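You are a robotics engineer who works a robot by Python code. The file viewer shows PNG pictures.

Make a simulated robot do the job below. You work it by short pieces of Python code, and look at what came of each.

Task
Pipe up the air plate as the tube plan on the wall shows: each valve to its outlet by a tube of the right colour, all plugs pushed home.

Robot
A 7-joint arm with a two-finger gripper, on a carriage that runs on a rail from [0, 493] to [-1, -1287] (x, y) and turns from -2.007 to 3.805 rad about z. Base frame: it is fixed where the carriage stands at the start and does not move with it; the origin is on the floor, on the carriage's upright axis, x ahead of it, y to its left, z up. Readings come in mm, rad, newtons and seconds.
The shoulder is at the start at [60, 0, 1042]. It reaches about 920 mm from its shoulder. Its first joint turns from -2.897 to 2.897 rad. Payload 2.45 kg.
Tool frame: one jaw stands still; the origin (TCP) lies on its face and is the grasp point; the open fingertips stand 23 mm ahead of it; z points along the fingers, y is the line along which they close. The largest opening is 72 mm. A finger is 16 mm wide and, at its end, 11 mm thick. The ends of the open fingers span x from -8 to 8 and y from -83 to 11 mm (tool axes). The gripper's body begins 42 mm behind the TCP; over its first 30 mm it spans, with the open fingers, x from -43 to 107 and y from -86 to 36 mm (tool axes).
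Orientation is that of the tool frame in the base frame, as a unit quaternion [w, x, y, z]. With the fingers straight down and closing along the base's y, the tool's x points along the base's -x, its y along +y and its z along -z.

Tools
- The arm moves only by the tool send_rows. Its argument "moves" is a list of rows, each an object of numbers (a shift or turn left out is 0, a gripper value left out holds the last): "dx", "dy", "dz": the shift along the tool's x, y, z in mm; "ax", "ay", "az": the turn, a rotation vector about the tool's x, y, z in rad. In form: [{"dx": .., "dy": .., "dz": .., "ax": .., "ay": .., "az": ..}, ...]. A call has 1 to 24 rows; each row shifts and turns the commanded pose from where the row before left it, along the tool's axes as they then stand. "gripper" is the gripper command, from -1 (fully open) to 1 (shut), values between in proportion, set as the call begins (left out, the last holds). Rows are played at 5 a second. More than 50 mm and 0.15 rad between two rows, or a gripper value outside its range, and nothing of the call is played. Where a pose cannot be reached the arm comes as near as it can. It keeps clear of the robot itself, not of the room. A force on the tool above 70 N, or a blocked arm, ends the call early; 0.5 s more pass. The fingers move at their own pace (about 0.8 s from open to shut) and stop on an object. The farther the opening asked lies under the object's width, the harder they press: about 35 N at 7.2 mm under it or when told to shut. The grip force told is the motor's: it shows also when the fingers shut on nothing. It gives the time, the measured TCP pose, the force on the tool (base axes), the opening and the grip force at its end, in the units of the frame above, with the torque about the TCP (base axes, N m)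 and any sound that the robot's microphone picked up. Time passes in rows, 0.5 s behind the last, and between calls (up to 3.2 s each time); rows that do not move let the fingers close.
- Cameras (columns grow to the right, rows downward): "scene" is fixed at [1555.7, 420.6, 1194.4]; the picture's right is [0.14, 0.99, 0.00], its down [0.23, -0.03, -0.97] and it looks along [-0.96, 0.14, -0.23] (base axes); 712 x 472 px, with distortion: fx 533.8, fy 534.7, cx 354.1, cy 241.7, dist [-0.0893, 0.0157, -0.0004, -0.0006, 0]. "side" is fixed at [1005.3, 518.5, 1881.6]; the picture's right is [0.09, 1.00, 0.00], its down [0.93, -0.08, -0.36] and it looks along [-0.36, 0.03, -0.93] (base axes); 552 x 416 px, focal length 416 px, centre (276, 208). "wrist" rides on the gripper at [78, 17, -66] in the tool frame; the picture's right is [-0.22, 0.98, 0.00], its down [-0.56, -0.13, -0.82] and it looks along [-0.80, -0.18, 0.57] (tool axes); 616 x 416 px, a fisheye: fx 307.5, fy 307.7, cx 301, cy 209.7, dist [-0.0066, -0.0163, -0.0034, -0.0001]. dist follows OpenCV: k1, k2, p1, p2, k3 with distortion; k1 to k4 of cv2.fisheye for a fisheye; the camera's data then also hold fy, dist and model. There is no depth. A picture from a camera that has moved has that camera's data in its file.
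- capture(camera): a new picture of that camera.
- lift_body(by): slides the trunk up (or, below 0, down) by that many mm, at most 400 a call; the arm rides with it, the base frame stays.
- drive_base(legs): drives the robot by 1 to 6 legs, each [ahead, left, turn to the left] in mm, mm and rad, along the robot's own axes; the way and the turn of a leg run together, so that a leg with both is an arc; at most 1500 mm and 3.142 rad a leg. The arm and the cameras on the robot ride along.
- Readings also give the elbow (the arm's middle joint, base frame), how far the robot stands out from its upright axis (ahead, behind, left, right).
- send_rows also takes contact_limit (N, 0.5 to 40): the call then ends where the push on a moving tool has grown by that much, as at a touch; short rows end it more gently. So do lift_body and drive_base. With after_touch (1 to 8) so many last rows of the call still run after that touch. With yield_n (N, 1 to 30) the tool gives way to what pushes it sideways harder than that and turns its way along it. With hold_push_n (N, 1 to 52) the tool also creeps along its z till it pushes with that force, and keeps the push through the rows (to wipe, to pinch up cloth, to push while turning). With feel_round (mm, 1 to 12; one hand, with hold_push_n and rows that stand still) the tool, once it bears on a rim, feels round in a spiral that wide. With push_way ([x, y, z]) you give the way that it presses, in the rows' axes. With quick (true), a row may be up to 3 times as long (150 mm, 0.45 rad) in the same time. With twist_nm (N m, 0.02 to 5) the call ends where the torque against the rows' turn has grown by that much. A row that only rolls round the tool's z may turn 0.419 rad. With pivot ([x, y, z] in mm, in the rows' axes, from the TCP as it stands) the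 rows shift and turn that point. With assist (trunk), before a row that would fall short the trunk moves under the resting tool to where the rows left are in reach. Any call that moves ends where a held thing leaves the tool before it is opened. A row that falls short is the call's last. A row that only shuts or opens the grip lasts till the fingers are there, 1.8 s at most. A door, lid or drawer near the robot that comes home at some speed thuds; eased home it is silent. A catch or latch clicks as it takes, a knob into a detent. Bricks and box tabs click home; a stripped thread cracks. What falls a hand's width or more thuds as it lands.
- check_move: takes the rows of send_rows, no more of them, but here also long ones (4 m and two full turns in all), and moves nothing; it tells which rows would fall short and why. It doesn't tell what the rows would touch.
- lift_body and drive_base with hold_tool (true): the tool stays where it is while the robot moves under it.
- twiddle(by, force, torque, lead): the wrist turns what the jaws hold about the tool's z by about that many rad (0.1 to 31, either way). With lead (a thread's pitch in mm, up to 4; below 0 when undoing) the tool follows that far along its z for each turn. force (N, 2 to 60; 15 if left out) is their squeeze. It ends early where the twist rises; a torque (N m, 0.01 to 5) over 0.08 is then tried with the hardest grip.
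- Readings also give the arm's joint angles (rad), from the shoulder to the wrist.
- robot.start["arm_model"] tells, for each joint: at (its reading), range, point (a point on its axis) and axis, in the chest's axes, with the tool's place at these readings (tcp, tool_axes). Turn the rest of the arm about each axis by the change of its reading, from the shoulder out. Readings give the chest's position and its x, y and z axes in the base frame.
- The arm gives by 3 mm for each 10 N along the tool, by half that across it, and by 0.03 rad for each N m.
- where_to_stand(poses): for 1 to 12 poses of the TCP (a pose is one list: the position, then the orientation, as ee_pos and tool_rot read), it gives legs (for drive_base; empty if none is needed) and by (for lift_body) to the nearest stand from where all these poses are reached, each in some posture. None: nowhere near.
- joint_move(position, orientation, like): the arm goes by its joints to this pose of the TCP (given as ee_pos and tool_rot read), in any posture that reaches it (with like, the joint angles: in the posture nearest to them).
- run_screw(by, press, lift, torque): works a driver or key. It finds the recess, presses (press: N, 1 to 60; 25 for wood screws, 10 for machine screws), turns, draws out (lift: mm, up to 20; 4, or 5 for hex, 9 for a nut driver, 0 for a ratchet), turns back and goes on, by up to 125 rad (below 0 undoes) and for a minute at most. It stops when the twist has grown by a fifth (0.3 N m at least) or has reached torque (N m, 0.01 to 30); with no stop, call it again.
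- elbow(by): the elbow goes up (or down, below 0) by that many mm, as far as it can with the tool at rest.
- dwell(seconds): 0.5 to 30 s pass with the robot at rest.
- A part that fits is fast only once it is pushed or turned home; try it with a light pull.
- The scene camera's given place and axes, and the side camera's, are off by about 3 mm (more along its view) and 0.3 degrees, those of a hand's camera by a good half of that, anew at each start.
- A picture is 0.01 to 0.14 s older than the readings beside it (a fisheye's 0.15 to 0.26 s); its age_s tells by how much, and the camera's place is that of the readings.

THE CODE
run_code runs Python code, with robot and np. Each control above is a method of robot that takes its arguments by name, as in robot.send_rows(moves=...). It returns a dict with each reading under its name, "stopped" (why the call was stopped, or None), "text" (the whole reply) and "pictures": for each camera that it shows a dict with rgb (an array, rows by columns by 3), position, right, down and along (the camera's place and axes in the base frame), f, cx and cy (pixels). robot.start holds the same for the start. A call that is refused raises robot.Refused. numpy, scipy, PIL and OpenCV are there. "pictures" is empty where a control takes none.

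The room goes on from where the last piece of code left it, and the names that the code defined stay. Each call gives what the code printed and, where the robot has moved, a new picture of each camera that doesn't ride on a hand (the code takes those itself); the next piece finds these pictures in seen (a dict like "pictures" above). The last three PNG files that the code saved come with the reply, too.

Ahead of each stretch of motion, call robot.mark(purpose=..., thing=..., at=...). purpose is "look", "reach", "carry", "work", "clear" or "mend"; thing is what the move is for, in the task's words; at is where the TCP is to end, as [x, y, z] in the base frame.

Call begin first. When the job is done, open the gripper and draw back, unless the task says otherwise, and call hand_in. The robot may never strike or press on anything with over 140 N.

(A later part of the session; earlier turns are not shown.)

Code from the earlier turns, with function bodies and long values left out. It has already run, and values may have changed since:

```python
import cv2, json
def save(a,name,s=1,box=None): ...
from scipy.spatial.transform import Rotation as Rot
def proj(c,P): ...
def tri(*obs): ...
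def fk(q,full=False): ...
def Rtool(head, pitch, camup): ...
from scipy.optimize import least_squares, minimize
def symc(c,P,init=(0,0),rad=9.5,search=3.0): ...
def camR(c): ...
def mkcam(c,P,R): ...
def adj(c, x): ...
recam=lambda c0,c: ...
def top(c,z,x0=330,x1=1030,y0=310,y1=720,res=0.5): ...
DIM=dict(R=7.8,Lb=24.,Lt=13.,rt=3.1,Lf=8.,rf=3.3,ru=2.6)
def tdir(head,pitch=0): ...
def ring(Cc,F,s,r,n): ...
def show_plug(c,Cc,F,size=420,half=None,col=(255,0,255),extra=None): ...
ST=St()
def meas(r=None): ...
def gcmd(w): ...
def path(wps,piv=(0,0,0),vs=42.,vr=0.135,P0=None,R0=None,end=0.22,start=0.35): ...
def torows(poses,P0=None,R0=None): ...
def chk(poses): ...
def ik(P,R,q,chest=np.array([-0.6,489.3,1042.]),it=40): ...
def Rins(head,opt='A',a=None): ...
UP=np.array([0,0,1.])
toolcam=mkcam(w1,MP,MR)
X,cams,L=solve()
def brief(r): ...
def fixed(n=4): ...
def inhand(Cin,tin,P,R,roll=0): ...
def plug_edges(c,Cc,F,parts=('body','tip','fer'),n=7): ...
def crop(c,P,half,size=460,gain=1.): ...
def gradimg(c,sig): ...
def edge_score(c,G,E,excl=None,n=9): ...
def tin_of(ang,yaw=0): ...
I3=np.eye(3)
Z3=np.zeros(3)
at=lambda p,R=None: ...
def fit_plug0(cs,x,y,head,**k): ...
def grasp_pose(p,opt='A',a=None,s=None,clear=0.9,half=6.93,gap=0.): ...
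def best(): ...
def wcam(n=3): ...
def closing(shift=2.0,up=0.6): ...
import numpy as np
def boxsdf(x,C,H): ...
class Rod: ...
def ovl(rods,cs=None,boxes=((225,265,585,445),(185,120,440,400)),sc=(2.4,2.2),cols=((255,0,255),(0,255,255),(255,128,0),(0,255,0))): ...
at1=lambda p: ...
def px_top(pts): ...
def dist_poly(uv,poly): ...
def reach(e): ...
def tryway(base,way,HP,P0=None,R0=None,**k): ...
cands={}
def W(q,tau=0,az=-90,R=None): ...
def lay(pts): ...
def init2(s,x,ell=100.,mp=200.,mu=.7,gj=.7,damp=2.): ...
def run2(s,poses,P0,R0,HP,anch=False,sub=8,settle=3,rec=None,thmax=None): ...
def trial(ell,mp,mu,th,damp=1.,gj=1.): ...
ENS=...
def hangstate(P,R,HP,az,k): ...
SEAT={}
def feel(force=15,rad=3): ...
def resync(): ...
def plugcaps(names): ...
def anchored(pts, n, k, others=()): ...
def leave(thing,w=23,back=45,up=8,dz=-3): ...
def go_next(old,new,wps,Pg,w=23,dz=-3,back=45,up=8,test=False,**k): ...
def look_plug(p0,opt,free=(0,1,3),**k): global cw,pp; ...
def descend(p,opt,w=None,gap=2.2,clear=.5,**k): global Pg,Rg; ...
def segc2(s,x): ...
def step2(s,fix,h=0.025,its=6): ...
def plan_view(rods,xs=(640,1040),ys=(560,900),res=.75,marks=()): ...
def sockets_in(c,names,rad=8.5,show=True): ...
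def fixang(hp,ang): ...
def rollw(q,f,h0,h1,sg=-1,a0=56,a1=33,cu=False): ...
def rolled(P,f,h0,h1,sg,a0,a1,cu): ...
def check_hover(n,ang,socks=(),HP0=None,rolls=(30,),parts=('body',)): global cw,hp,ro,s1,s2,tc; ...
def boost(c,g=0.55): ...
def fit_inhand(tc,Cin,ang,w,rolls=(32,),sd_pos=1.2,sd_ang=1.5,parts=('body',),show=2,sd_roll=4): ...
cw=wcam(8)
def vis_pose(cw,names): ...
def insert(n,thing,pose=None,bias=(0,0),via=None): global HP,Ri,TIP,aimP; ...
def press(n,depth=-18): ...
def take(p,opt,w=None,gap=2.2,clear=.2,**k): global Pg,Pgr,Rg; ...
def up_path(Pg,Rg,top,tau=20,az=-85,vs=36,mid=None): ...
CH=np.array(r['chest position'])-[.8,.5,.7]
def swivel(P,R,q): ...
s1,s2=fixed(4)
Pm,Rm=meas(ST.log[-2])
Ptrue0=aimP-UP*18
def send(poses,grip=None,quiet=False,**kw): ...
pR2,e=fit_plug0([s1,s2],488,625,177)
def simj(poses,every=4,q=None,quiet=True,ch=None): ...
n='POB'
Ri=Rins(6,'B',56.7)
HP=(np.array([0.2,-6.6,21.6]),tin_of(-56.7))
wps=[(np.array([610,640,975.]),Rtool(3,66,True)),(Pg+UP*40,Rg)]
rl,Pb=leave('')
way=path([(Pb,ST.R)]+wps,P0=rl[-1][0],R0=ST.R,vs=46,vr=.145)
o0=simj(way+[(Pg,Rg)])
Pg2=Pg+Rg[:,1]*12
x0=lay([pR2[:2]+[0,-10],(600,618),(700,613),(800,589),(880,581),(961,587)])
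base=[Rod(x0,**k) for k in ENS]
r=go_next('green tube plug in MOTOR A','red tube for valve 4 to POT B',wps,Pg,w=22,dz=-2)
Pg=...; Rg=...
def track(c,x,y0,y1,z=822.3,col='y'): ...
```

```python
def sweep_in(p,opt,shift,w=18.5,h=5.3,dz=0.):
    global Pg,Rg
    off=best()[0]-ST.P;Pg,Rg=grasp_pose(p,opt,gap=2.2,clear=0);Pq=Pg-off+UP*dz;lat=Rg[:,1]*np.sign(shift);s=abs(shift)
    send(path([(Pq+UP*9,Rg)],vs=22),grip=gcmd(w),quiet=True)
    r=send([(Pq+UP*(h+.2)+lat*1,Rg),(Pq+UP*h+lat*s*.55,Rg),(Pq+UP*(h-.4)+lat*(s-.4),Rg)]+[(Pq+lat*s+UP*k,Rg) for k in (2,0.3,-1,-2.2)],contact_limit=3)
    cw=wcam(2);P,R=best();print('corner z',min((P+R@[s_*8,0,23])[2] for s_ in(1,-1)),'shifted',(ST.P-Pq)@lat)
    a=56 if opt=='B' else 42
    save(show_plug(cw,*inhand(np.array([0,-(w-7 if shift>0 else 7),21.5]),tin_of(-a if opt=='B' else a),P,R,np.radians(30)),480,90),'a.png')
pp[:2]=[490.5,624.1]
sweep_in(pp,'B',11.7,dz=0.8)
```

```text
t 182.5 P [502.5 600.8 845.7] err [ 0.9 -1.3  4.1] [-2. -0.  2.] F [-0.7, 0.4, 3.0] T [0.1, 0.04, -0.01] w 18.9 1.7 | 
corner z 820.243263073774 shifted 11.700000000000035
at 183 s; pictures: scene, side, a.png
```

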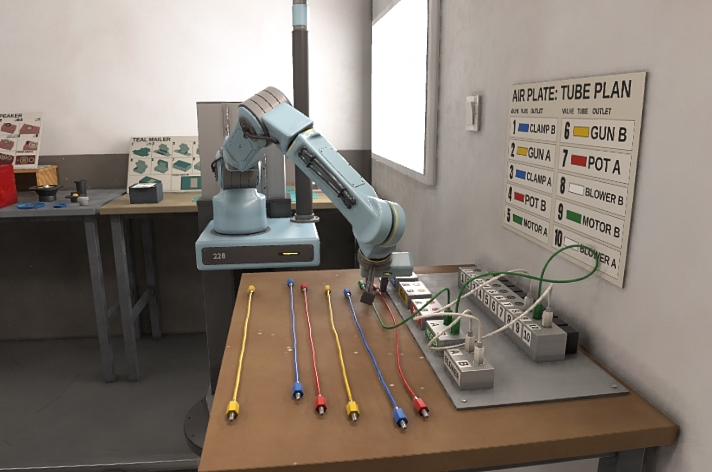

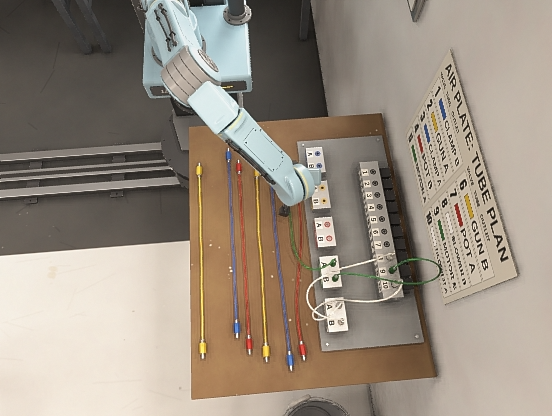

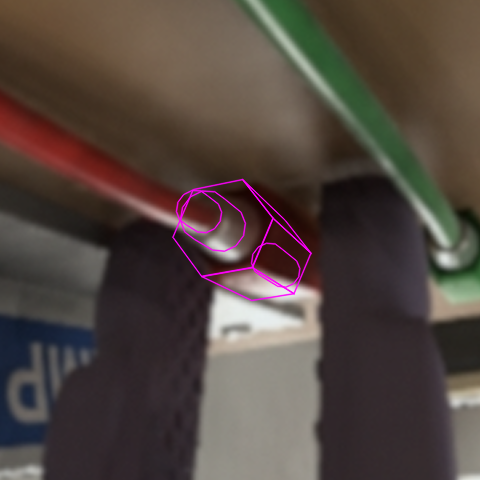

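```python
cl=closing(shift=0.0,up=1.3);Pgr=cl[0][0];Rg=ST.R
r=send(cl,grip=1.0)
cw=wcam(4);tc=recam(adj(toolcam,X[12:18]),cw)
res=fit_inhand(tc,HP[0],-56.7,r['gripper_width']);b=res[0];hp=(b[1:4],tin_of(b[4]));ro=np.radians(b[5])
tb=boost(tc);tb['rgb']=tb['rgb'].astype(np.uint8)
save(np.hstack([crop(tb,hp[0],50,440)[0],show_plug(tb,*inhand(*hp,Z3,I3,ro),440,50)]),'a.png')
pa=up_path(Pgr,Rg,(332,662,1186),22,-85,vs=33,mid=(375,615,1015));print(len(pa),chk(pa));o=simj(pa,2,quiet=False)
```

```text
t 183.5 P [502.6 601.  845.7] err [ 1.  -1.1  2.8] [-2. -0.  2.] F [-0.2, -0.4, -0.1] T [0.02, 0.02, 0.03] w 13.4 35.4 | mean force: [0.29, 0.03, 0.32]
[[-514.    -0.3   -6.6   21.1  -56.3   28.8   -0.8    0.1]
 [-514.    -0.6   -6.6   21.2  -56.3   28.9   -0.8    0.4]]
17 every row is in reach
[[  -0.19    1.12    0.57    1.35   -0.6     1.49   -2.83  619.01  427.91  393.37 1191.76  262.  ]
 [  -0.17    0.99    0.6     1.44   -0.57    1.48   -2.79  601.49  407.51  383.53 1239.01  259.33]
 [  -0.15    0.76    0.64    1.74   -0.47    1.12   -2.57  532.22  354.35  369.83 1316.1   250.65]
 [  -0.2     0.53    0.64    1.99   -0.43    0.78   -2.33  465.6   281.16  368.47 1378.4   236.2 ]
 [  -0.31    0.3     0.58    2.13   -0.48    0.58   -2.09  425.85  196.03  367.1  1421.27  220.64]
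 [  -0.51    0.11    0.46    2.2    -0.73    0.51   -1.74  406.21  120.77  354.53 1442.27  208.97]
 [  -0.64   -0.01    0.43    2.22   -1.15    0.6    -1.33  400.26   76.24  333.53 1448.78  178.62]
 [  -0.67   -0.06    0.49    2.21   -1.48    0.75   -1.1   403.18   55.35  320.49 1449.92  156.48]
 [  -0.68   -0.07    0.5     2.2    -1.57    0.8    -1.06  405.3    51.41  318.13 1449.96  151.76]]
elbow ymax 393 zmin 1192, mast 152, reach 400..619, step 0.22, qmin [-0.7 -0.1  0.4  1.4 -1.6  0.5 -2.8] qmax [-0.2  1.1  0.6  2.2 -0.4  1.5 -1.1]
at 184 s; pictures: scene, side, a.png
```

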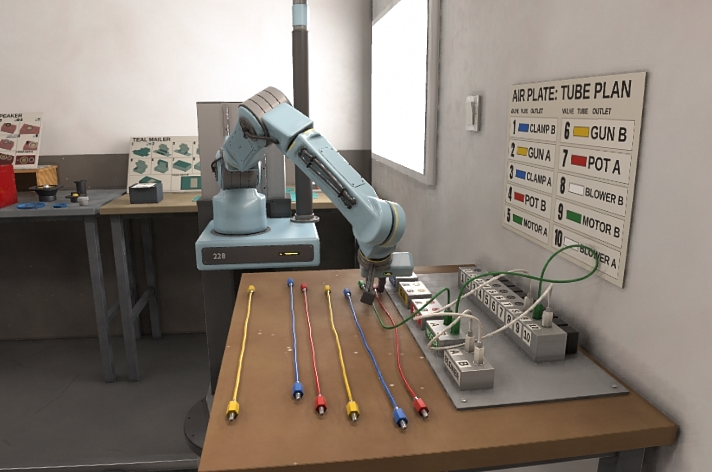

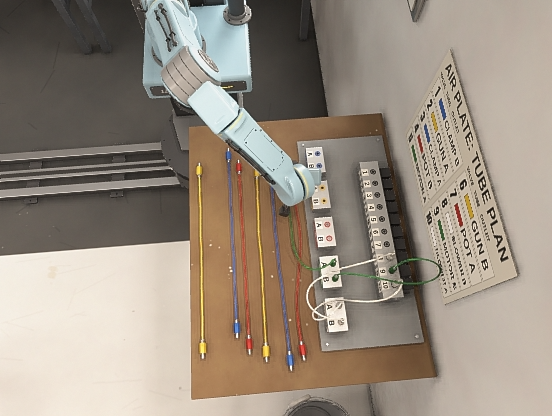

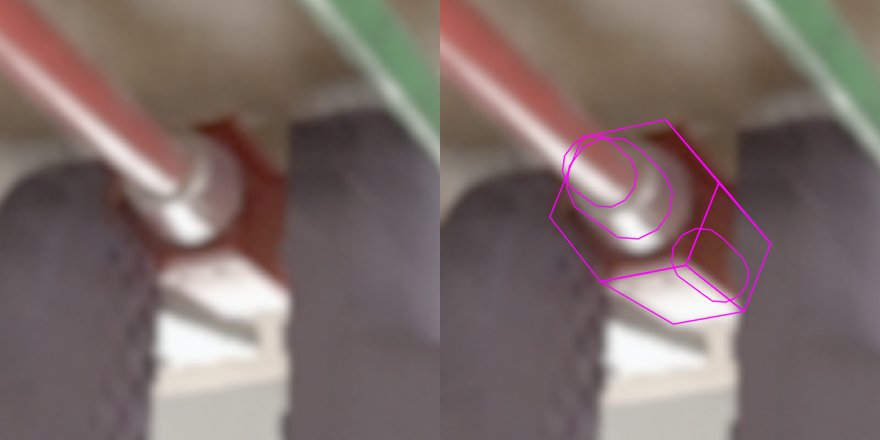

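```python
robot.mark(purpose='carry',thing='red tube, first plug to POT B',at=[float(v) for v in at(L[n]+UP*7)])
r=send(pa);print(r['joint angles'],r['elbow'])
s1,s2=fixed(1);save(ovl([],boxes=((300,220,440,340),(240,100,360,240)),sc=(4.5,3.85)),'a.png')
```

```text
t 187.4 P [ 316.   639.7 1217.6] err [ 0.3 -1.   1.1] [1. 2. 6.] F [-0.2, -0.2, -0.2] T [0.01, 0.05, -0.03] w 13.4 34.9 | 
[-0.621, -0.079, 0.559, 2.206, -1.562, 0.784, -1.056] [46.2, 320.6, 1451.1]
at 189 s; pictures: scene, side, a.png
```

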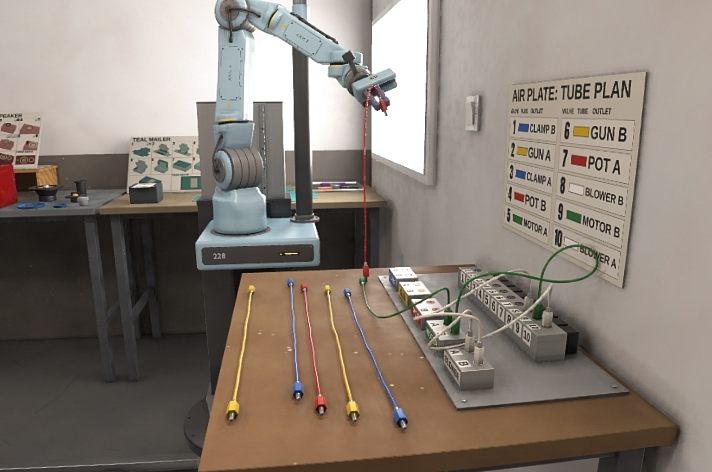

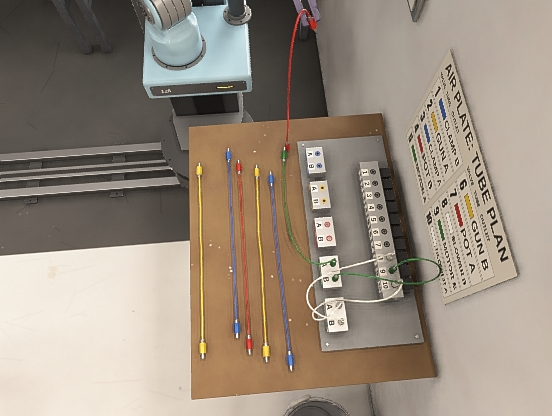

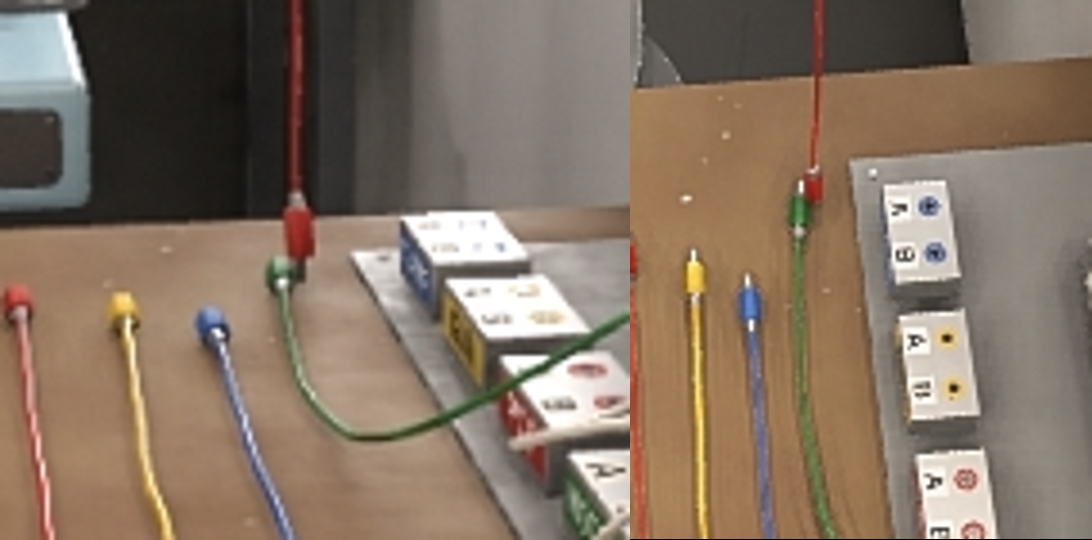

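```python
print('red',tri((s1,300+299/4.5,220+232/4.5),(s2,240+(815-630)/3.85,100+187/3.85)))
P0=ST.P.copy();Rq=ST.R
r=send([(P0+[0,2,3],Rq),(P0+[0,4,6],Rq),(P0+[0,6,8],Rq),(P0+[0,6,8],Rq)])
s1,s2=fixed(1);save(ovl([],boxes=((300,220,440,340),(240,100,360,240)),sc=(4.5,3.85)),'a.png')
```

```text
red (array([423.4, 603.9, 845.4]), [0.94, 0.94])
t 190.2 P [ 317.4  646.9 1224.3] err [ 1.7  0.2 -0.2] [-0.  3.  4.] F [0.5, -0.4, -1.1] T [0.0, 0.05, -0.05] w 13.4 34.7 |
at 192 s; pictures: scene, side, a.png
```

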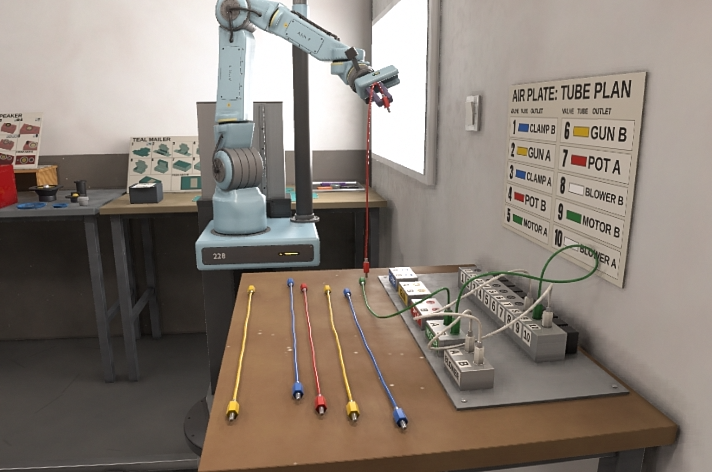

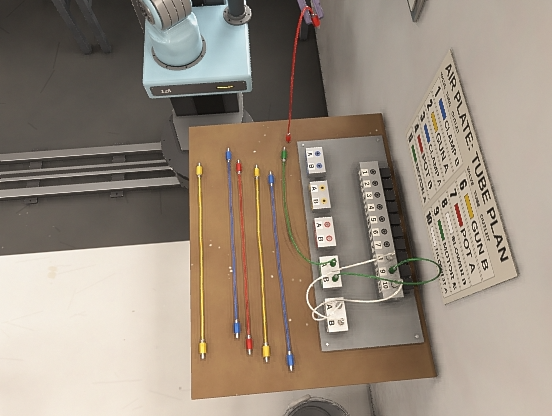

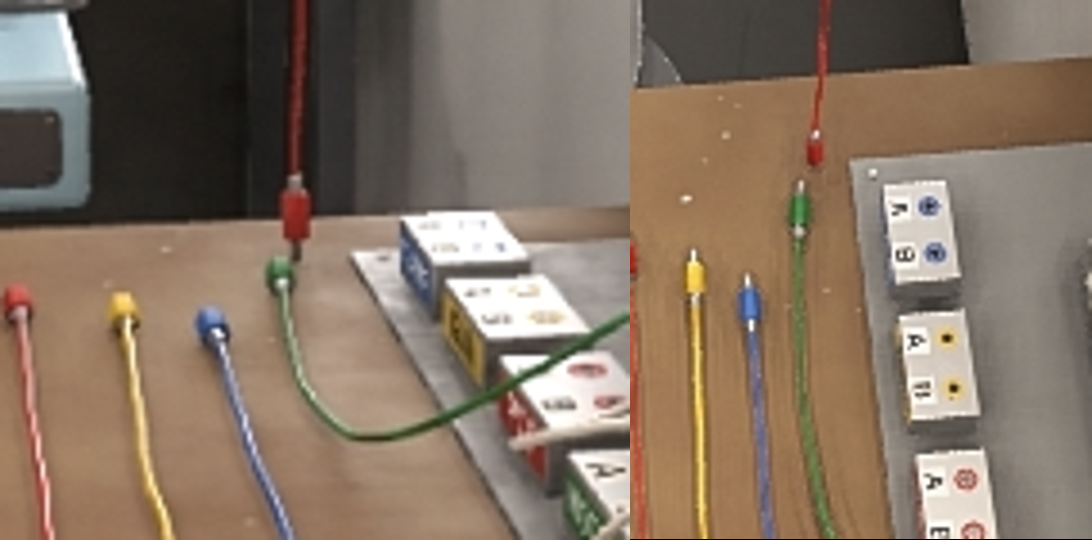

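```python
def blob(c,P,col,half=14):
    m=proj(c,P)[0].round().astype(int);a=c['rgb'][m[1]-half:m[1]+half,m[0]-half:m[0]+half].astype(float)
    s={'r':a[...,0]-1.6*a[...,1],'g':a[...,1]-1.15*a[...,0],'b':a[...,2]-1.2*a[...,0],'y':a[...,1]+a[...,0]-3.4*a[...,2]}[col]
    s=cv2.GaussianBlur(np.maximum(s,0),(0,0),1.8);w=np.maximum(s-.6*s.max(),0);yy,xx=np.mgrid[:2*half,:2*half]
    return (w*xx).sum()/w.sum()+m[0]-half,(w*yy).sum()/w.sum()+m[1]-half
for i in range(4):
    s1,s2=fixed(1);print(tri((s1,*blob(s1,[385,610,848],'r')),(s2,*blob(s2,[385,610,848],'r'))))
```

```text
(array([385.6, 608.2, 846.6]), [0.03, 0.03])
(array([385.6, 608.3, 846.5]), [0.01, 0.01])
(array([385.6, 608.3, 846.6]), [0.03, 0.03])
(array([385.6, 608.3, 846.6]), [0.03, 0.03])
at 192 s; pictures: none, as the robot has not moved
```

```python
P0=ST.P.copy();Rq=ST.R
pre=[(P0+np.array([-18,14,0])*k/6,Rq) for k in range(1,7)]+[(P0+[-18,14,-6],Rq)]
pb=path([W((345,682,1152),21,-85),W((480,684,1085),15,-85),W((620,683,990),6,-85),W(L[n]+[-8,-2,42])],P0=pre[-1][0],R0=Rq,vs=35)
print(len(pre+pb),chk(pre+pb));o=simj(pre+pb)
r=send(pre+pb);print(r['joint angles'],r['elbow']);check_hover(n,-56.7);save(top(s2,826,310,870,440,720,.5),'b.png')
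```

```text
24 every row is in reach
elbow ymax 477 zmin 1253, mast 142, reach 405..584, step 0.10, qmin [-0.7 -0.1  0.3  1.5 -2.2  0.7 -1.1] qmax [-0.5  0.9  0.6  2.2 -1.5  0.9 -0.9]
t 197.5 P [671.8 671.5 932.5] err [-1.7 -1.4 -0.6] [3. 5. 4.] F [0.1, -0.1, -0.2] T [0.02, 0.02, 0.0] w 13.4 34.5 | 
[-0.522, 0.937, 0.225, 1.527, -2.211, 0.721, -1.061] [361.5, 481.2, 1254.7]
[[-518.8   -0.2   -6.6   21.7  -57.3   31.2   -0.2    0.4]
 [-518.7   -0.2   -6.6   21.7  -57.4   31.1   -0.2    0.4]]
off [-0.9 -0.2 -0.8] tip-socket [-9.3 -2.  40.9] axis [-0.9  0.1]
at 198 s; pictures: scene, side, a.png, b.png
```

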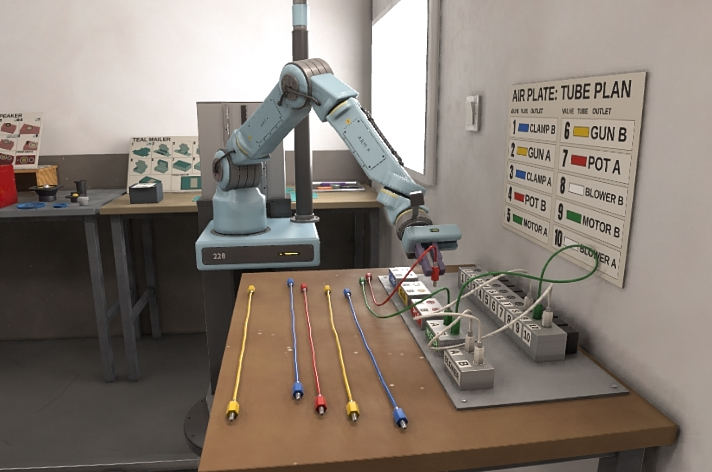

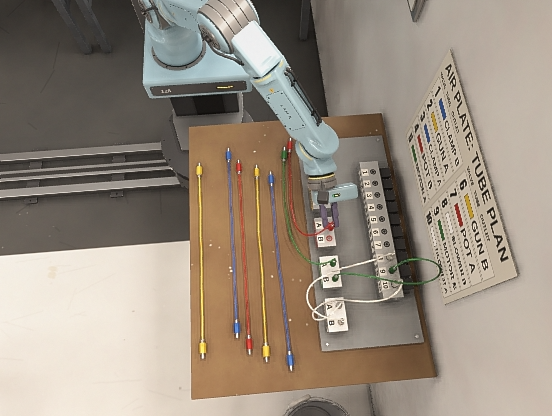

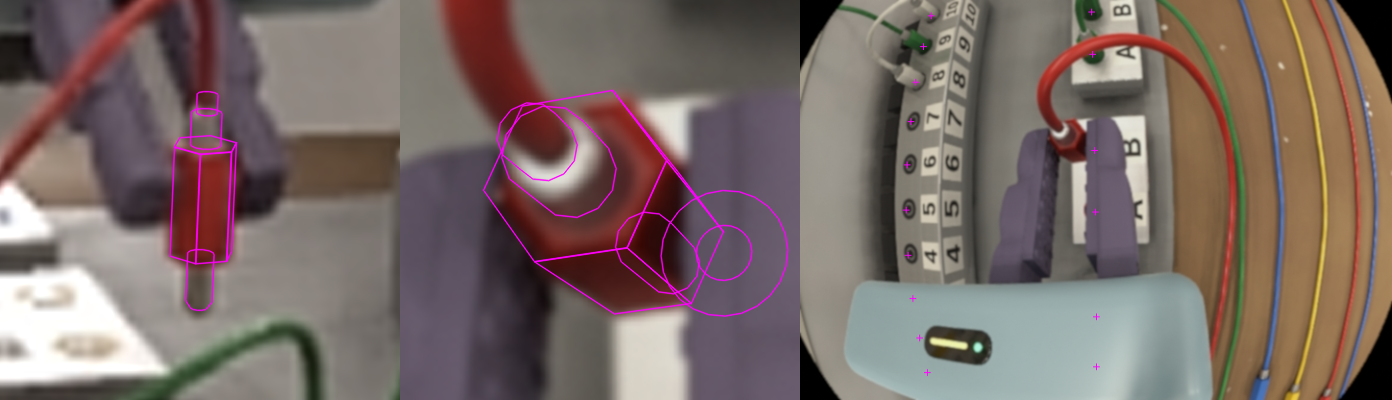

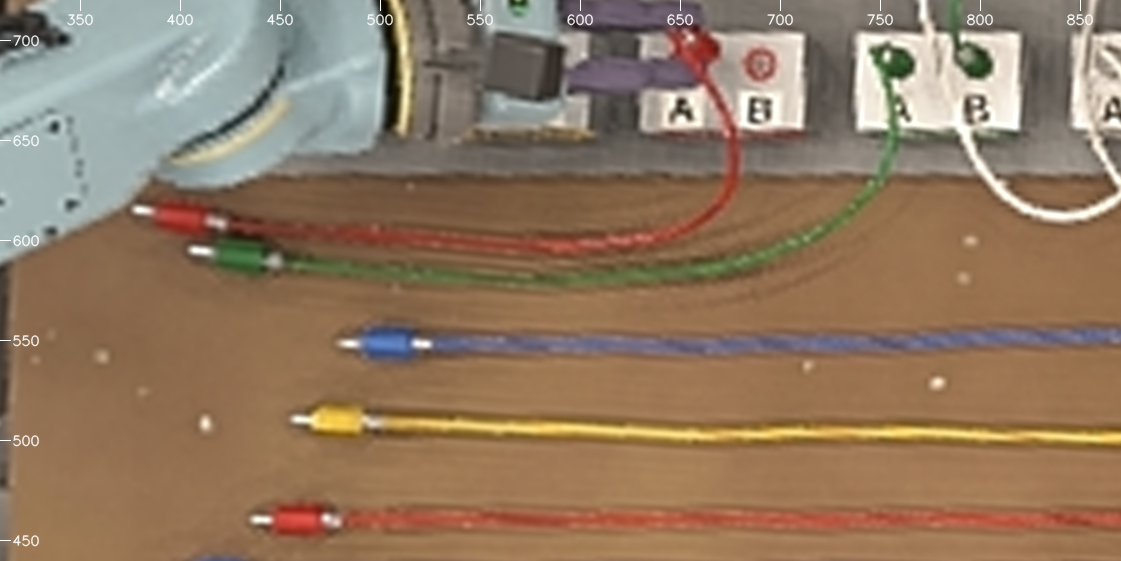

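```python
pose=vis_pose(cw,['V4','V5','V6','V7'])
ok=insert('POB','red tube plug into POT B',pose,via=[np.array([-2.,0,18])])
s1,s2=fixed(4)
pR1,e=fit_plug0([s1,s2],461,460.5,180);print(pR1,e)
Pg,Rg=grasp_pose(pR1,'B',gap=2.2);n='POA';Rcur=Ri;Ri=Rins(6,'B',56.7);HP=(np.array([0.2,-6.6,21.6]),tin_of(-56.7));TIP=HP[0]+24*HP[1]
x0=lay([pR1[:2],(700,460),(938,460)]);base=[Rod(x0,**k) for k in ENS];end_=[W(L[n]+[-8,-2,42]),W(L[n]+UP*7),W(L[n]-UP*12)]
Rm=Rtool(3,85,True)
for nm,w_ in dict(a=[(np.array([450,475,960.]),Rm),W((500,540,1000),15,-40),W((590,640,970),8,-60)],
                  b=[(np.array([430,470,990.]),Rm),W((470,520,1040),20,-50),W((580,630,980),10,-70)],
                  c=[(np.array([420,480,940.]),Rm),W((450,560,960),15,-30),W((560,650,950),8,-50)],
                  d=[(np.array([430,470,1020.]),Rm),W((470,520,1090),20,-60),W((580,620,1000),10,-80)]).items():
    cands[nm]=path([(Pg+UP*35,Rg)]+w_+end_,P0=Pg,R0=Rg,vs=38,vr=.14);print(nm,end=' ');cands[nm+'_r']=tryway(base,cands[nm],HP,P0=Pg,R0=Rg);cands[nm+'_w']=w_
save(np.hstack([plan_view([cands[k+'_r'][i].x for k in 'abcd'],xs=(520,980),ys=(330,730),res=.95) for i in range(3)]),'a.png')
```

```text
V4 0.17 [ 1.5 -2.8] | V5 0.26 [ 1. -3.] | V6 0.17 [ 0.5 -3. ] | V7 0.3 [ 0.  -3.2] | 
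visual shift [-0.7  0.8  1.4] [ 2.6 -0.1  1.5]
t 200.0 P [682.1 674.  888.7] err [-0.9 -0.1  2.8] [ 7. -2.  1.] F [0.0, 1.4, 2.9] T [0.11, -0.04, 0.03] w 13.8 35.3 | 
t 201.3 P [681.2 673.7 878.9] err [-1.8 -0.4  6.4] [ 7. -9.  1.] F [-0.5, 1.4, 12.2] T [0.09, -0.09, 0.01] w 13.8 34.6 | heard: snap
t 202.2 P [681.6 673.9 879.2] err [-1.4 -0.2 -2.4] [3. 4. 4.] F [1.3, 3.0, -4.4] T [0.05, 0.01, 0.02] w 13.8 34.5 | mean force: [1.3, 3.47, -3.94]
seated at -11.6, under pull -11.3
[460.9 460.4 826.2 180.4   0.    0. ] 1.2609793290993176
a 22 rows; 836 438 z824 h-109 p0 r870/857 | 832 465 z824 h-9 p0 r653/689 | 846 467 z823 h-13 p1 r672/708
b 23 rows; 773 397 z824 h-130 p0 r837/813 | 774 463 z824 h6 p0 r587/622 | 795 467 z823 h-10 p1 r619/655
c 22 rows; 817 432 z824 h-114 p0 r859/843 | 813 466 z824 h-12 p0 r638/674 | 821 469 z823 h-12 p1 r646/682
d 25 rows; 708 462 z824 h10 p0 r523/557 | 734 466 z824 h0 p0 r552/588 | 745 469 z823 h-10 p1 r572/608
at 202 s; pictures: scene, side, a.png
```

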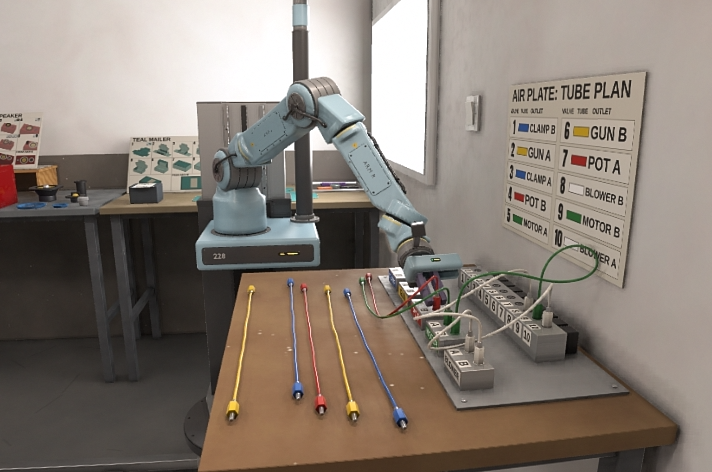

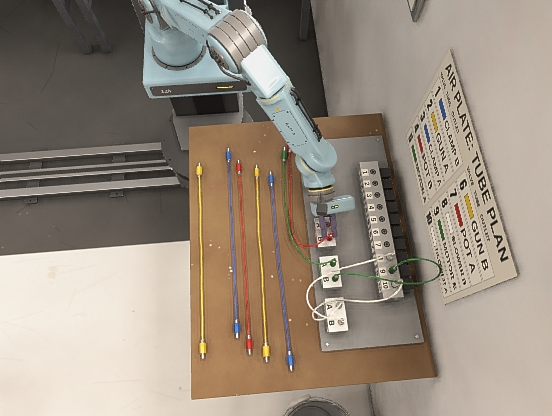

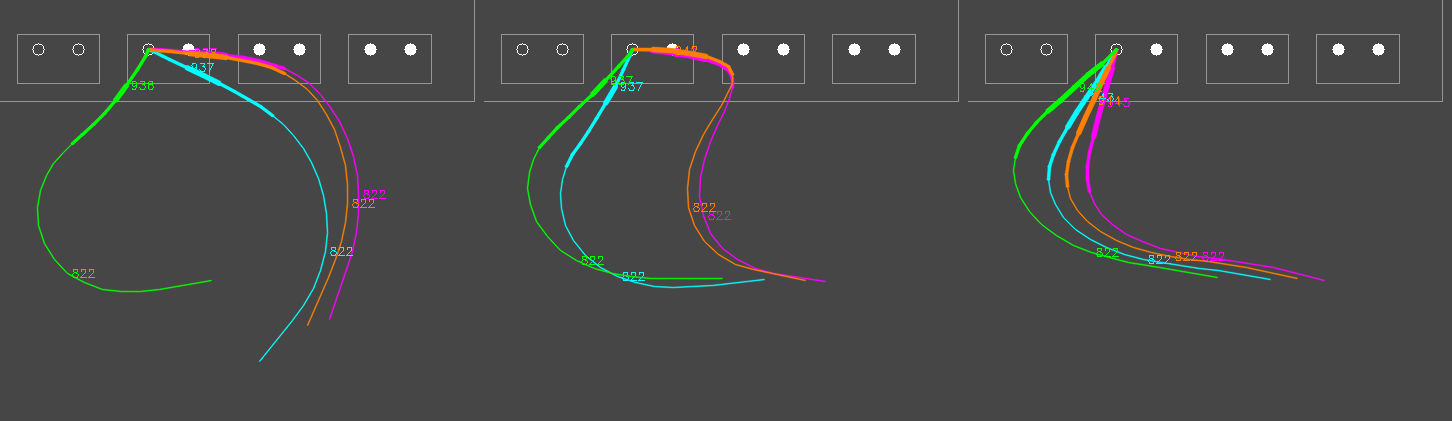

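```python
Ri_next=Ri;Ri=Rcur
wps=[(np.array([570,560,975.]),Rtool(3,66,True)),(Pg+UP*40,Rg)]
rl,Pb=leave('');o=simj(path([(Pb,ST.R)]+wps+[(Pg,Rg)],P0=rl[-1][0],R0=ST.R,vs=46,vr=.145)+cands['d'])
r=go_next('red tube plug in POT B','red tube for valve 7 to POT A',wps,Pg,w=22,dz=-2.4)
if r: Pg,Rg=look_plug(pR1,'B',free=(0,1,3,5),grow=3)
Ri=Ri_next
```

```text
elbow ymax 493 zmin 1223, mast 217, reach 365..583, step 1.05, qmin [-0.5  0.   0.2  1.5 -2.4  0.1 -2.9] qmax [ 0.2  1.   0.8  2.3 -0.7  1.4 -0.5]
15 every row is in reach
t 206.5 P [473.1 450.7 884. ] err [-0.4 -0.6 -0.6] [-3. -3.  4.] F [1.4, 0.2, 0.4] T [0.01, 0.0, 0.0] w 22.5 0.0 | 
[0.185, 0.988, 0.74, 1.726, -0.791, 1.433, -2.855] [414.2, 260.7, 1244.7]
plug [463.7 458.3 826.2 180.6   0.    1. ] 1.04 off [-0.4  0.2  0.5]
at 207 s; pictures: scene, side, a.png
```

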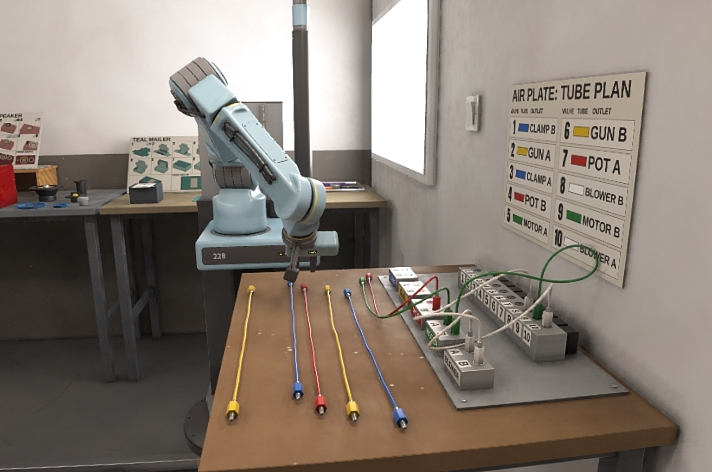

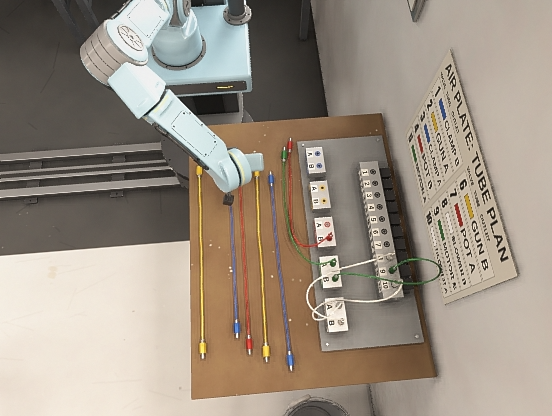

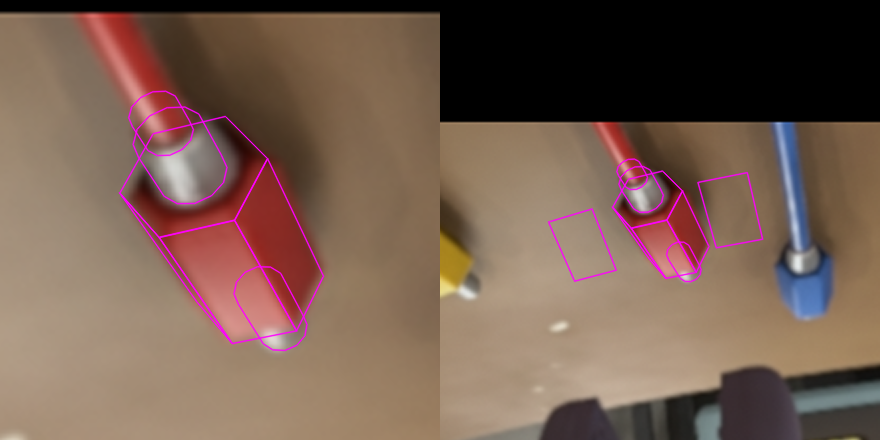

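```python
def merge(pp,p0):
    """along-position from the fixed cameras; the difference tells the hand's true height"""
    t=tdir(pp[3]);da=(p0[:3]-pp[:3])@t;q=pp.copy();q[:3]+=t*da*.7;return q,float(np.clip(-da*.36,-1.3,1.3))
def take(p,opt,w=None,gap=2.2,clear=.2,dz=0.,**k):
    global Pg,Rg,Pgr
    off=best()[0]-ST.P;Pg,Rg=grasp_pose(p,opt,gap=gap,clear=clear,**k)
    r=send(path([(Pg-off+UP*dz,Rg)],vs=22,end=0.15),grip=None if w is None else gcmd(w))
    f=r['wrist_force'][2]
    if f>6.5: print('pressing',f);return False
    cl=closing(shift=gap-.2,up=max(0,f)*0.3);Pgr=cl[0][0]
    r=send(cl,grip=1.0);return 11<r['gripper_width']<14.6
q,dz=merge(pp,pR1);print(q,dz)
ok=take(q,'B',dz=dz)
if ok:
    ps=path([(Pgr+UP*35,Rg)]+cands['d_w']+[W(L[n]+[-8,-2,42])],vs=38,vr=.14);c=chk(ps);print(len(ps),c);simj(ps)
    robot.mark(purpose='carry',thing='red tube, first plug to POT A',at=[float(v) for v in at(L[n]+UP*7)])
    if 'every' in c: r=send(ps);print(r['joint angles'],r['elbow']);check_hover(n,-56.7);save(top(s2,826,350,1000,330,720,.6),'b.png')
```

```text
[461.8 458.2 826.2 180.6   0.    1. ] -0.9822260473308844
t 207.8 P [472.8 447.6 843.9] err [-1.3 -1.5  1.3] [-3. -3.  1.] F [-0.7, 0.0, 0.6] T [0.03, 0.04, 0.01] w 22.5 0.1 | 
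t 208.6 P [473.8 450.2 844.2] err [-0.3 -0.9  1.4] [-3. -3.  1.] F [-0.8, 0.3, -1.0] T [0.01, 0.04, -0.03] w 13.2 35.1 | mean force: [-0.02, 0.2, 0.22]
23 every row is in reach
elbow ymax 457 zmin 1223, mast 218, reach 364..554, step 1.08, qmin [-0.4  0.   0.4  1.7 -2.4  0.2 -2.9] qmax [ 0.3  1.   0.9  2.3 -0.8  1.4 -0.5]
t 214.2 P [636.  673.6 932.3] err [ 0.5  0.6 -0.8] [ 4. -2. -2.] F [-0.2, -0.4, -0.8] T [0.01, 0.01, 0.01] w 13.2 34.9 | 
[-0.471, 0.906, 0.354, 1.655, -2.321, 0.881, -1.054] [359.8, 462.9, 1267.4]
[[-562.3    1.9   -6.7   20.5  -57.7   31.    -0.    -2. ]
 [-562.2    2.2   -6.7   20.3  -57.8   31.1   -0.    -2.4]]
off [ 0.5  0.1 -0.8] tip-socket [-8.  -1.8 43.5] axis [-0.9  0.1]
at 214 s; pictures: scene, side, a.png, b.png
```

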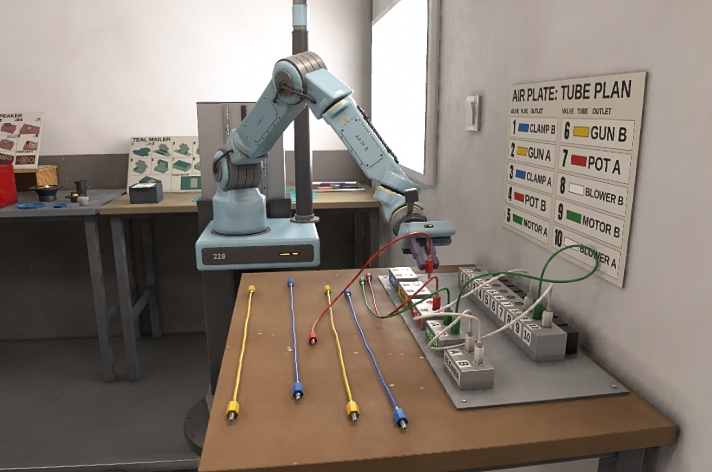

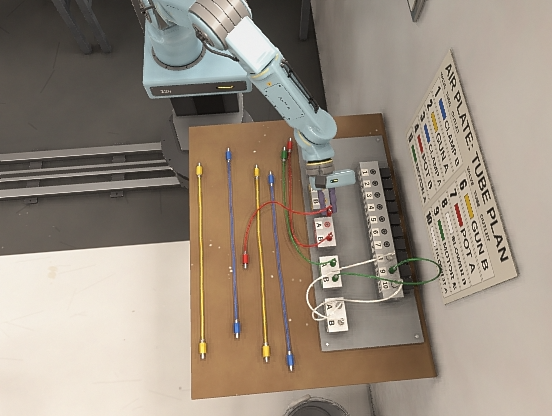

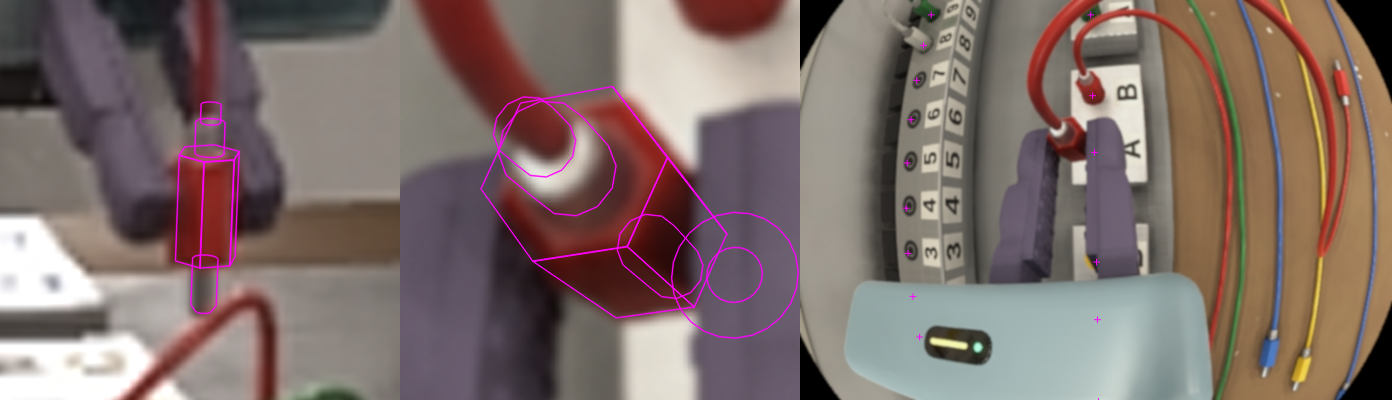

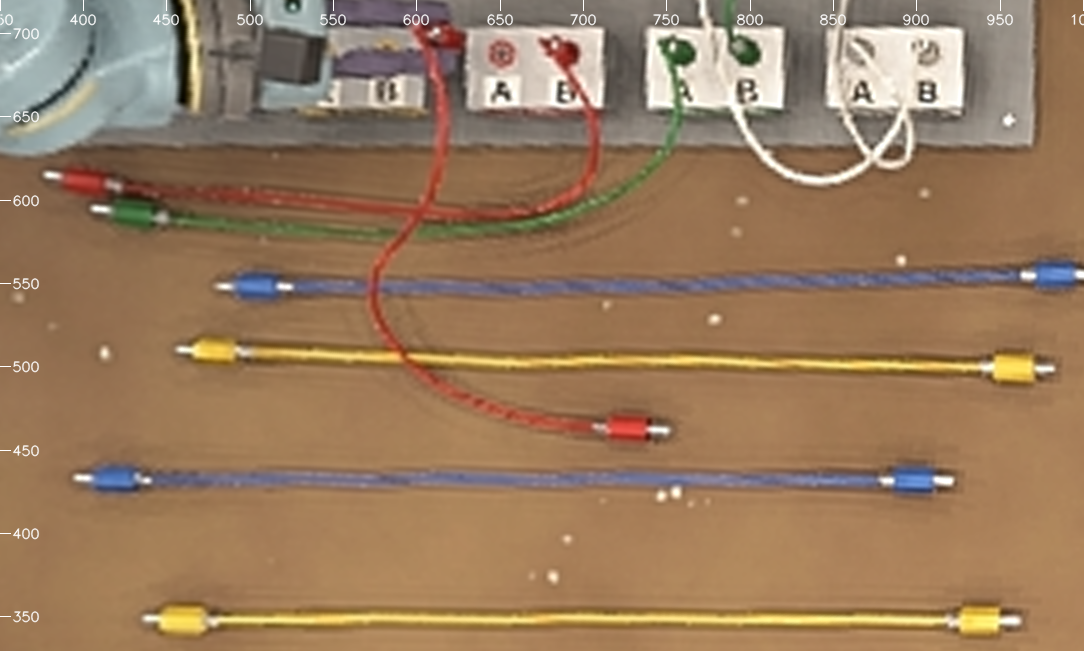

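```python
def scene_shift(P,R):
    G=gradimg(boost(s1,.7),0.5);Cc,F=inhand(*hp,P,R,ro);rgt=np.array(s1['right']);o=[]
    for dy in np.arange(-2.5,2.6,.2):
        o.append((max(edge_score(s1,G,[e for e in plug_edges(s1,Cc+rgt*dy+UP*dz,F,('body','tip')) if abs((e[1]-e[0])@F[:,0])>5 and np.abs(np.cross(F[:,0],s1['position']-Cc)@(e[0]-Cc-rgt*dy))/np.linalg.norm(s1['position']-Cc)>2.2]) for dz in (0,)),dy))
    o=np.array(o);k=o[:,0].argmax();return o[k,1],o
pose=vis_pose(cw,['V3','V4','V5','V6'])
d0,o=scene_shift(*best());d1,_=scene_shift(*pose);print('scene says shift',d0,d1,o[::2,0])
save(np.hstack([crop(s1,pose[0]+pose[1]@hp[0],20,400,1.2)[0],show_plug(s1,*inhand(*hp,pose[0]+np.array(s1['right'])*d1,pose[1],ro),400,20)]),'a.png')
```

```text
V3 0.15 [ 2.2 -3.2] | V4 0.16 [ 1.8 -3.2] | V5 0.19 [ 1.  -3.2] | V6 0.27 [ 0.2 -3.2] | 
visual shift [-1.3  0.7  1.7] [3.  0.6 1.6]
scene says shift -0.4999999999999982 -0.6999999999999984 [375.1 408.2 436.6 459.7 475.5 482.  478.3 464.  440.4 410.5 377.8 342.1 305.3]
at 214 s; pictures: a.png
```

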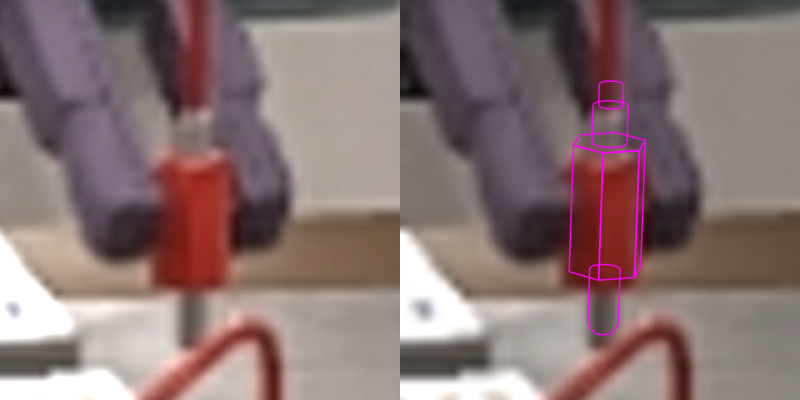

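```python
def scene_obs(P,R):
    Cc,F=inhand(*hp,P,R,ro);rgt=np.array(s1['right']);G=gradimg(boost(s1,.7),0.5);eye=np.array(s1['position']);v=(eye-Cc)/np.linalg.norm(eye-Cc);nn=np.cross(F[:,0],v);nn/=np.linalg.norm(nn)
    hw=np.abs((ring(Z3,F,0,DIM['R'],6))@nn).max();t=F[:,0];fr=v-t*(t@v);fr/=np.linalg.norm(fr)
    def edges(C):
        E=[(C+nn*s*hw+t*5,C+nn*s*hw+t*11.5) for s in(1,-1)]+[(C+nn*s*hw-t*11,C+nn*s*hw-t*4) for s in(1,-1)]+[(C+nn*s*2.8+t*15,C+nn*s*2.8+t*22) for s in(1,-1)]
        return E+[(C+t*12+fr*5.5-nn*5,C+t*12+fr*5.5+nn*5),(C-t*12+fr*5-nn*5,C-t*12+fr*5+nn*5),(C+t*24-nn*2,C+t*24+nn*2)]
    o=np.array([(edge_score(s1,G,edges(Cc+rgt*dy+UP*dz))-1.0*(dy*dy+dz*dz/3),dy,dz) for dy in np.arange(-2.4,2.5,.2) for dz in np.arange(-4,4.1,.4)])
    b=o[o[:,0].argmax()];return Cc+rgt*b[1]+UP*b[2],b[1:]
def vis_pose(cw,names,scene=True):
    global hp
    ob=[]
    for n_ in names:
        uv,e,d=symc(cw,L[n_],rad=8.5 if n_[0]!='V' else 7.,search=4);print(n_,round(e,2),d[:2],end=' | ')
        if e<.45: ob.append((n_,uv))
    P,R=best()
    if scene: Cs,d=scene_obs(P,R);us=proj(s1,Cs)[0];print('scene',d,end='')
    def cam(x):
        Q=Rot.from_rotvec(x[3:6]).as_matrix();return mkcam(cw,P+x[:3]+Q@(cw['position']-P),Q@camR(cw))
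    def f(x):
        e=[x/[.8,.8,.8,.004,.004,.004,1.8]]
        if ob: e.append(((proj(cam(x),[L[k] for k,_ in ob])-np.array([u for _,u in ob]))/.6).ravel())
        if scene: e.append((proj(s1,P+x[:3]+Rot.from_rotvec(x[3:6]).as_matrix()@R@(hp[0]+hp[1]*x[6]))[0]-us)/[.25,.45])
        return np.concatenate(e)
    x=least_squares(f,np.zeros(7),x_scale=[1,1,1,.003,.003,.003,1]).x;print('\nshift',x[:3],x[3:6]*1000,'axial',round(x[6],1))
    hp=(hp[0]+hp[1]*x[6],hp[1]);Pn,Rn=P+x[:3],Rot.from_rotvec(x[3:6]).as_matrix()@R
    if scene: save(show_plug(s1,*inhand(*hp,Pn,Rn,ro),300,20),'c.png')
    return Pn,Rn
pose=vis_pose(cw,['V3','V4','V5','V6'])
ok=insert('POA','red tube plug into POT A',pose,via=[np.array([-2.,0,18])])
s1,s2=fixed(4);pF,e=fit_plug0([s1,s2],727,463,-3);print(pF,e,reach(pF))
```

```text
V3 0.15 [ 2.2 -3.2] | V4 0.16 [ 1.8 -3.2] | V5 0.19 [ 1.  -3.2] | V6 0.27 [ 0.2 -3.2] | scene [-0.8 -0.8]
shift [-1.1 -0.1  1.3] [8.  1.3 2.5] axial 2.1
t 217.0 P [643.4 673.3 886.9] err [-0.7 -1.7  1.4] [ 5. -4. -4.] F [0.0, -0.7, 2.4] T [0.02, -0.07, -0.01] w 13.2 35.0 | 
t 218.3 P [643.3 675.6 876.7] err [-0.8  0.6  4.6] [ 5. -5.  3.] F [0.7, -0.8, 8.3] T [0.09, -0.11, 0.03] w 13.2 34.3 | heard: snap
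t 219.2 P [643.7 675.7 877. ] err [-0.4  0.7 -2.1] [-2.  8.  7.] F [-0.9, -0.3, -5.7] T [-0.01, 0.14, 0.03] w 13.2 34.6 | mean force: [0.74, -0.04, -4.6]
seated at -13.4, under pull -13.1
[724.1 454.5 826.2  -6.7   0.    0. ] 2.0749914465812482 [544.8 580.5]
at 219 s; pictures: scene, side, c.png
```

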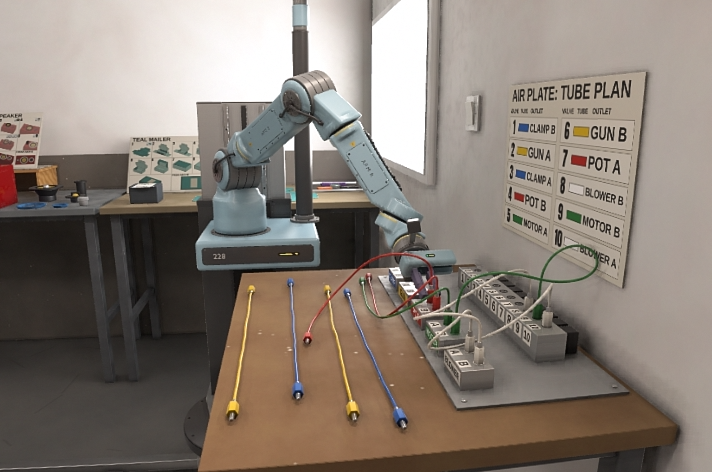

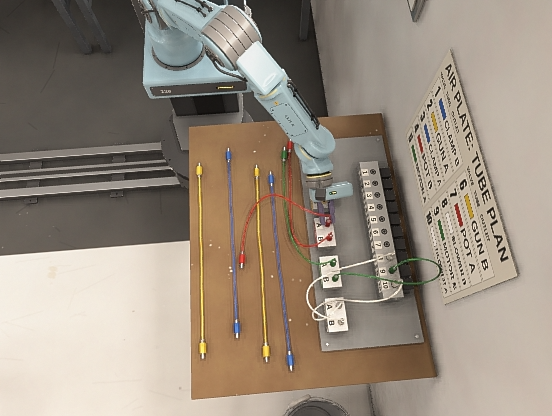

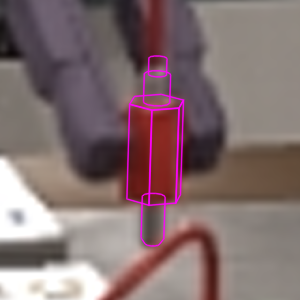

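```python
Pg,Rg=grasp_pose(pF,'B',gap=2.2)
wps=[rolled((585,640,1010),.2,6,pF[3],1,33.3,56,True),rolled((660,520,1020),.6,6,pF[3],1,33.3,56,True),(Pg+UP*42,Rg)]
rl,Pb=leave('');o=simj(path([(Pb,ST.R)]+wps+[(Pg,Rg)],P0=rl[-1][0],R0=ST.R,vs=46,vr=.145))
def split(way,n=24):
    return way
r=go_next('red tube plug in POT A','red tube, second plug for valve 7',wps,Pg,w=23,dz=-2.4,vs=48,vr=.149,start=.6,end=.35)
if r: Pg,Rg=look_plug(pF,'B',free=(0,1,3,5),grow=3);print([track(cw,x,420,445,822.3,'b') for x in (710,720,730)])
```

```text
elbow ymax 482 zmin 1187, mast 230, reach 509..581, step 0.16, qmin [-0.5  0.7  0.3  1.5 -2.4  0.9 -1. ] qmax [ 0.2  1.1  0.8  1.8 -1.8  1.   1.4]
26 every row is in reach
t 225.4 P [707.5 466.2 906.8] err [-1.1 -1.4  0. ] [1. 1. 1.] F [0.1, -0.4, -0.6] T [0.03, 0.01, 0.02] w 22.3 0.0 | 
t 226.3 P [713.5 464.9 886. ] err [ 0.7 -0.1 -0.6] [-1.  2. -2.] F [0.5, 0.0, 1.0] T [0.02, -0.01, -0.02] w 22.3 0.0 | 
[0.164, 1.089, 0.829, 1.545, -1.95, 0.939, 1.347] [426.5, 267.2, 1208.9]
plug [725.3 455.7 826.2  -6.8   0.   -2.5] 0.69 off [ 0.1 -0.3  0.1]
[(np.float64(435.3), np.float64(4.4)), (np.float64(435.3), np.float64(4.4)), (np.float64(435.0), np.float64(4.3))]
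at 226 s; pictures: scene, side, a.png
```

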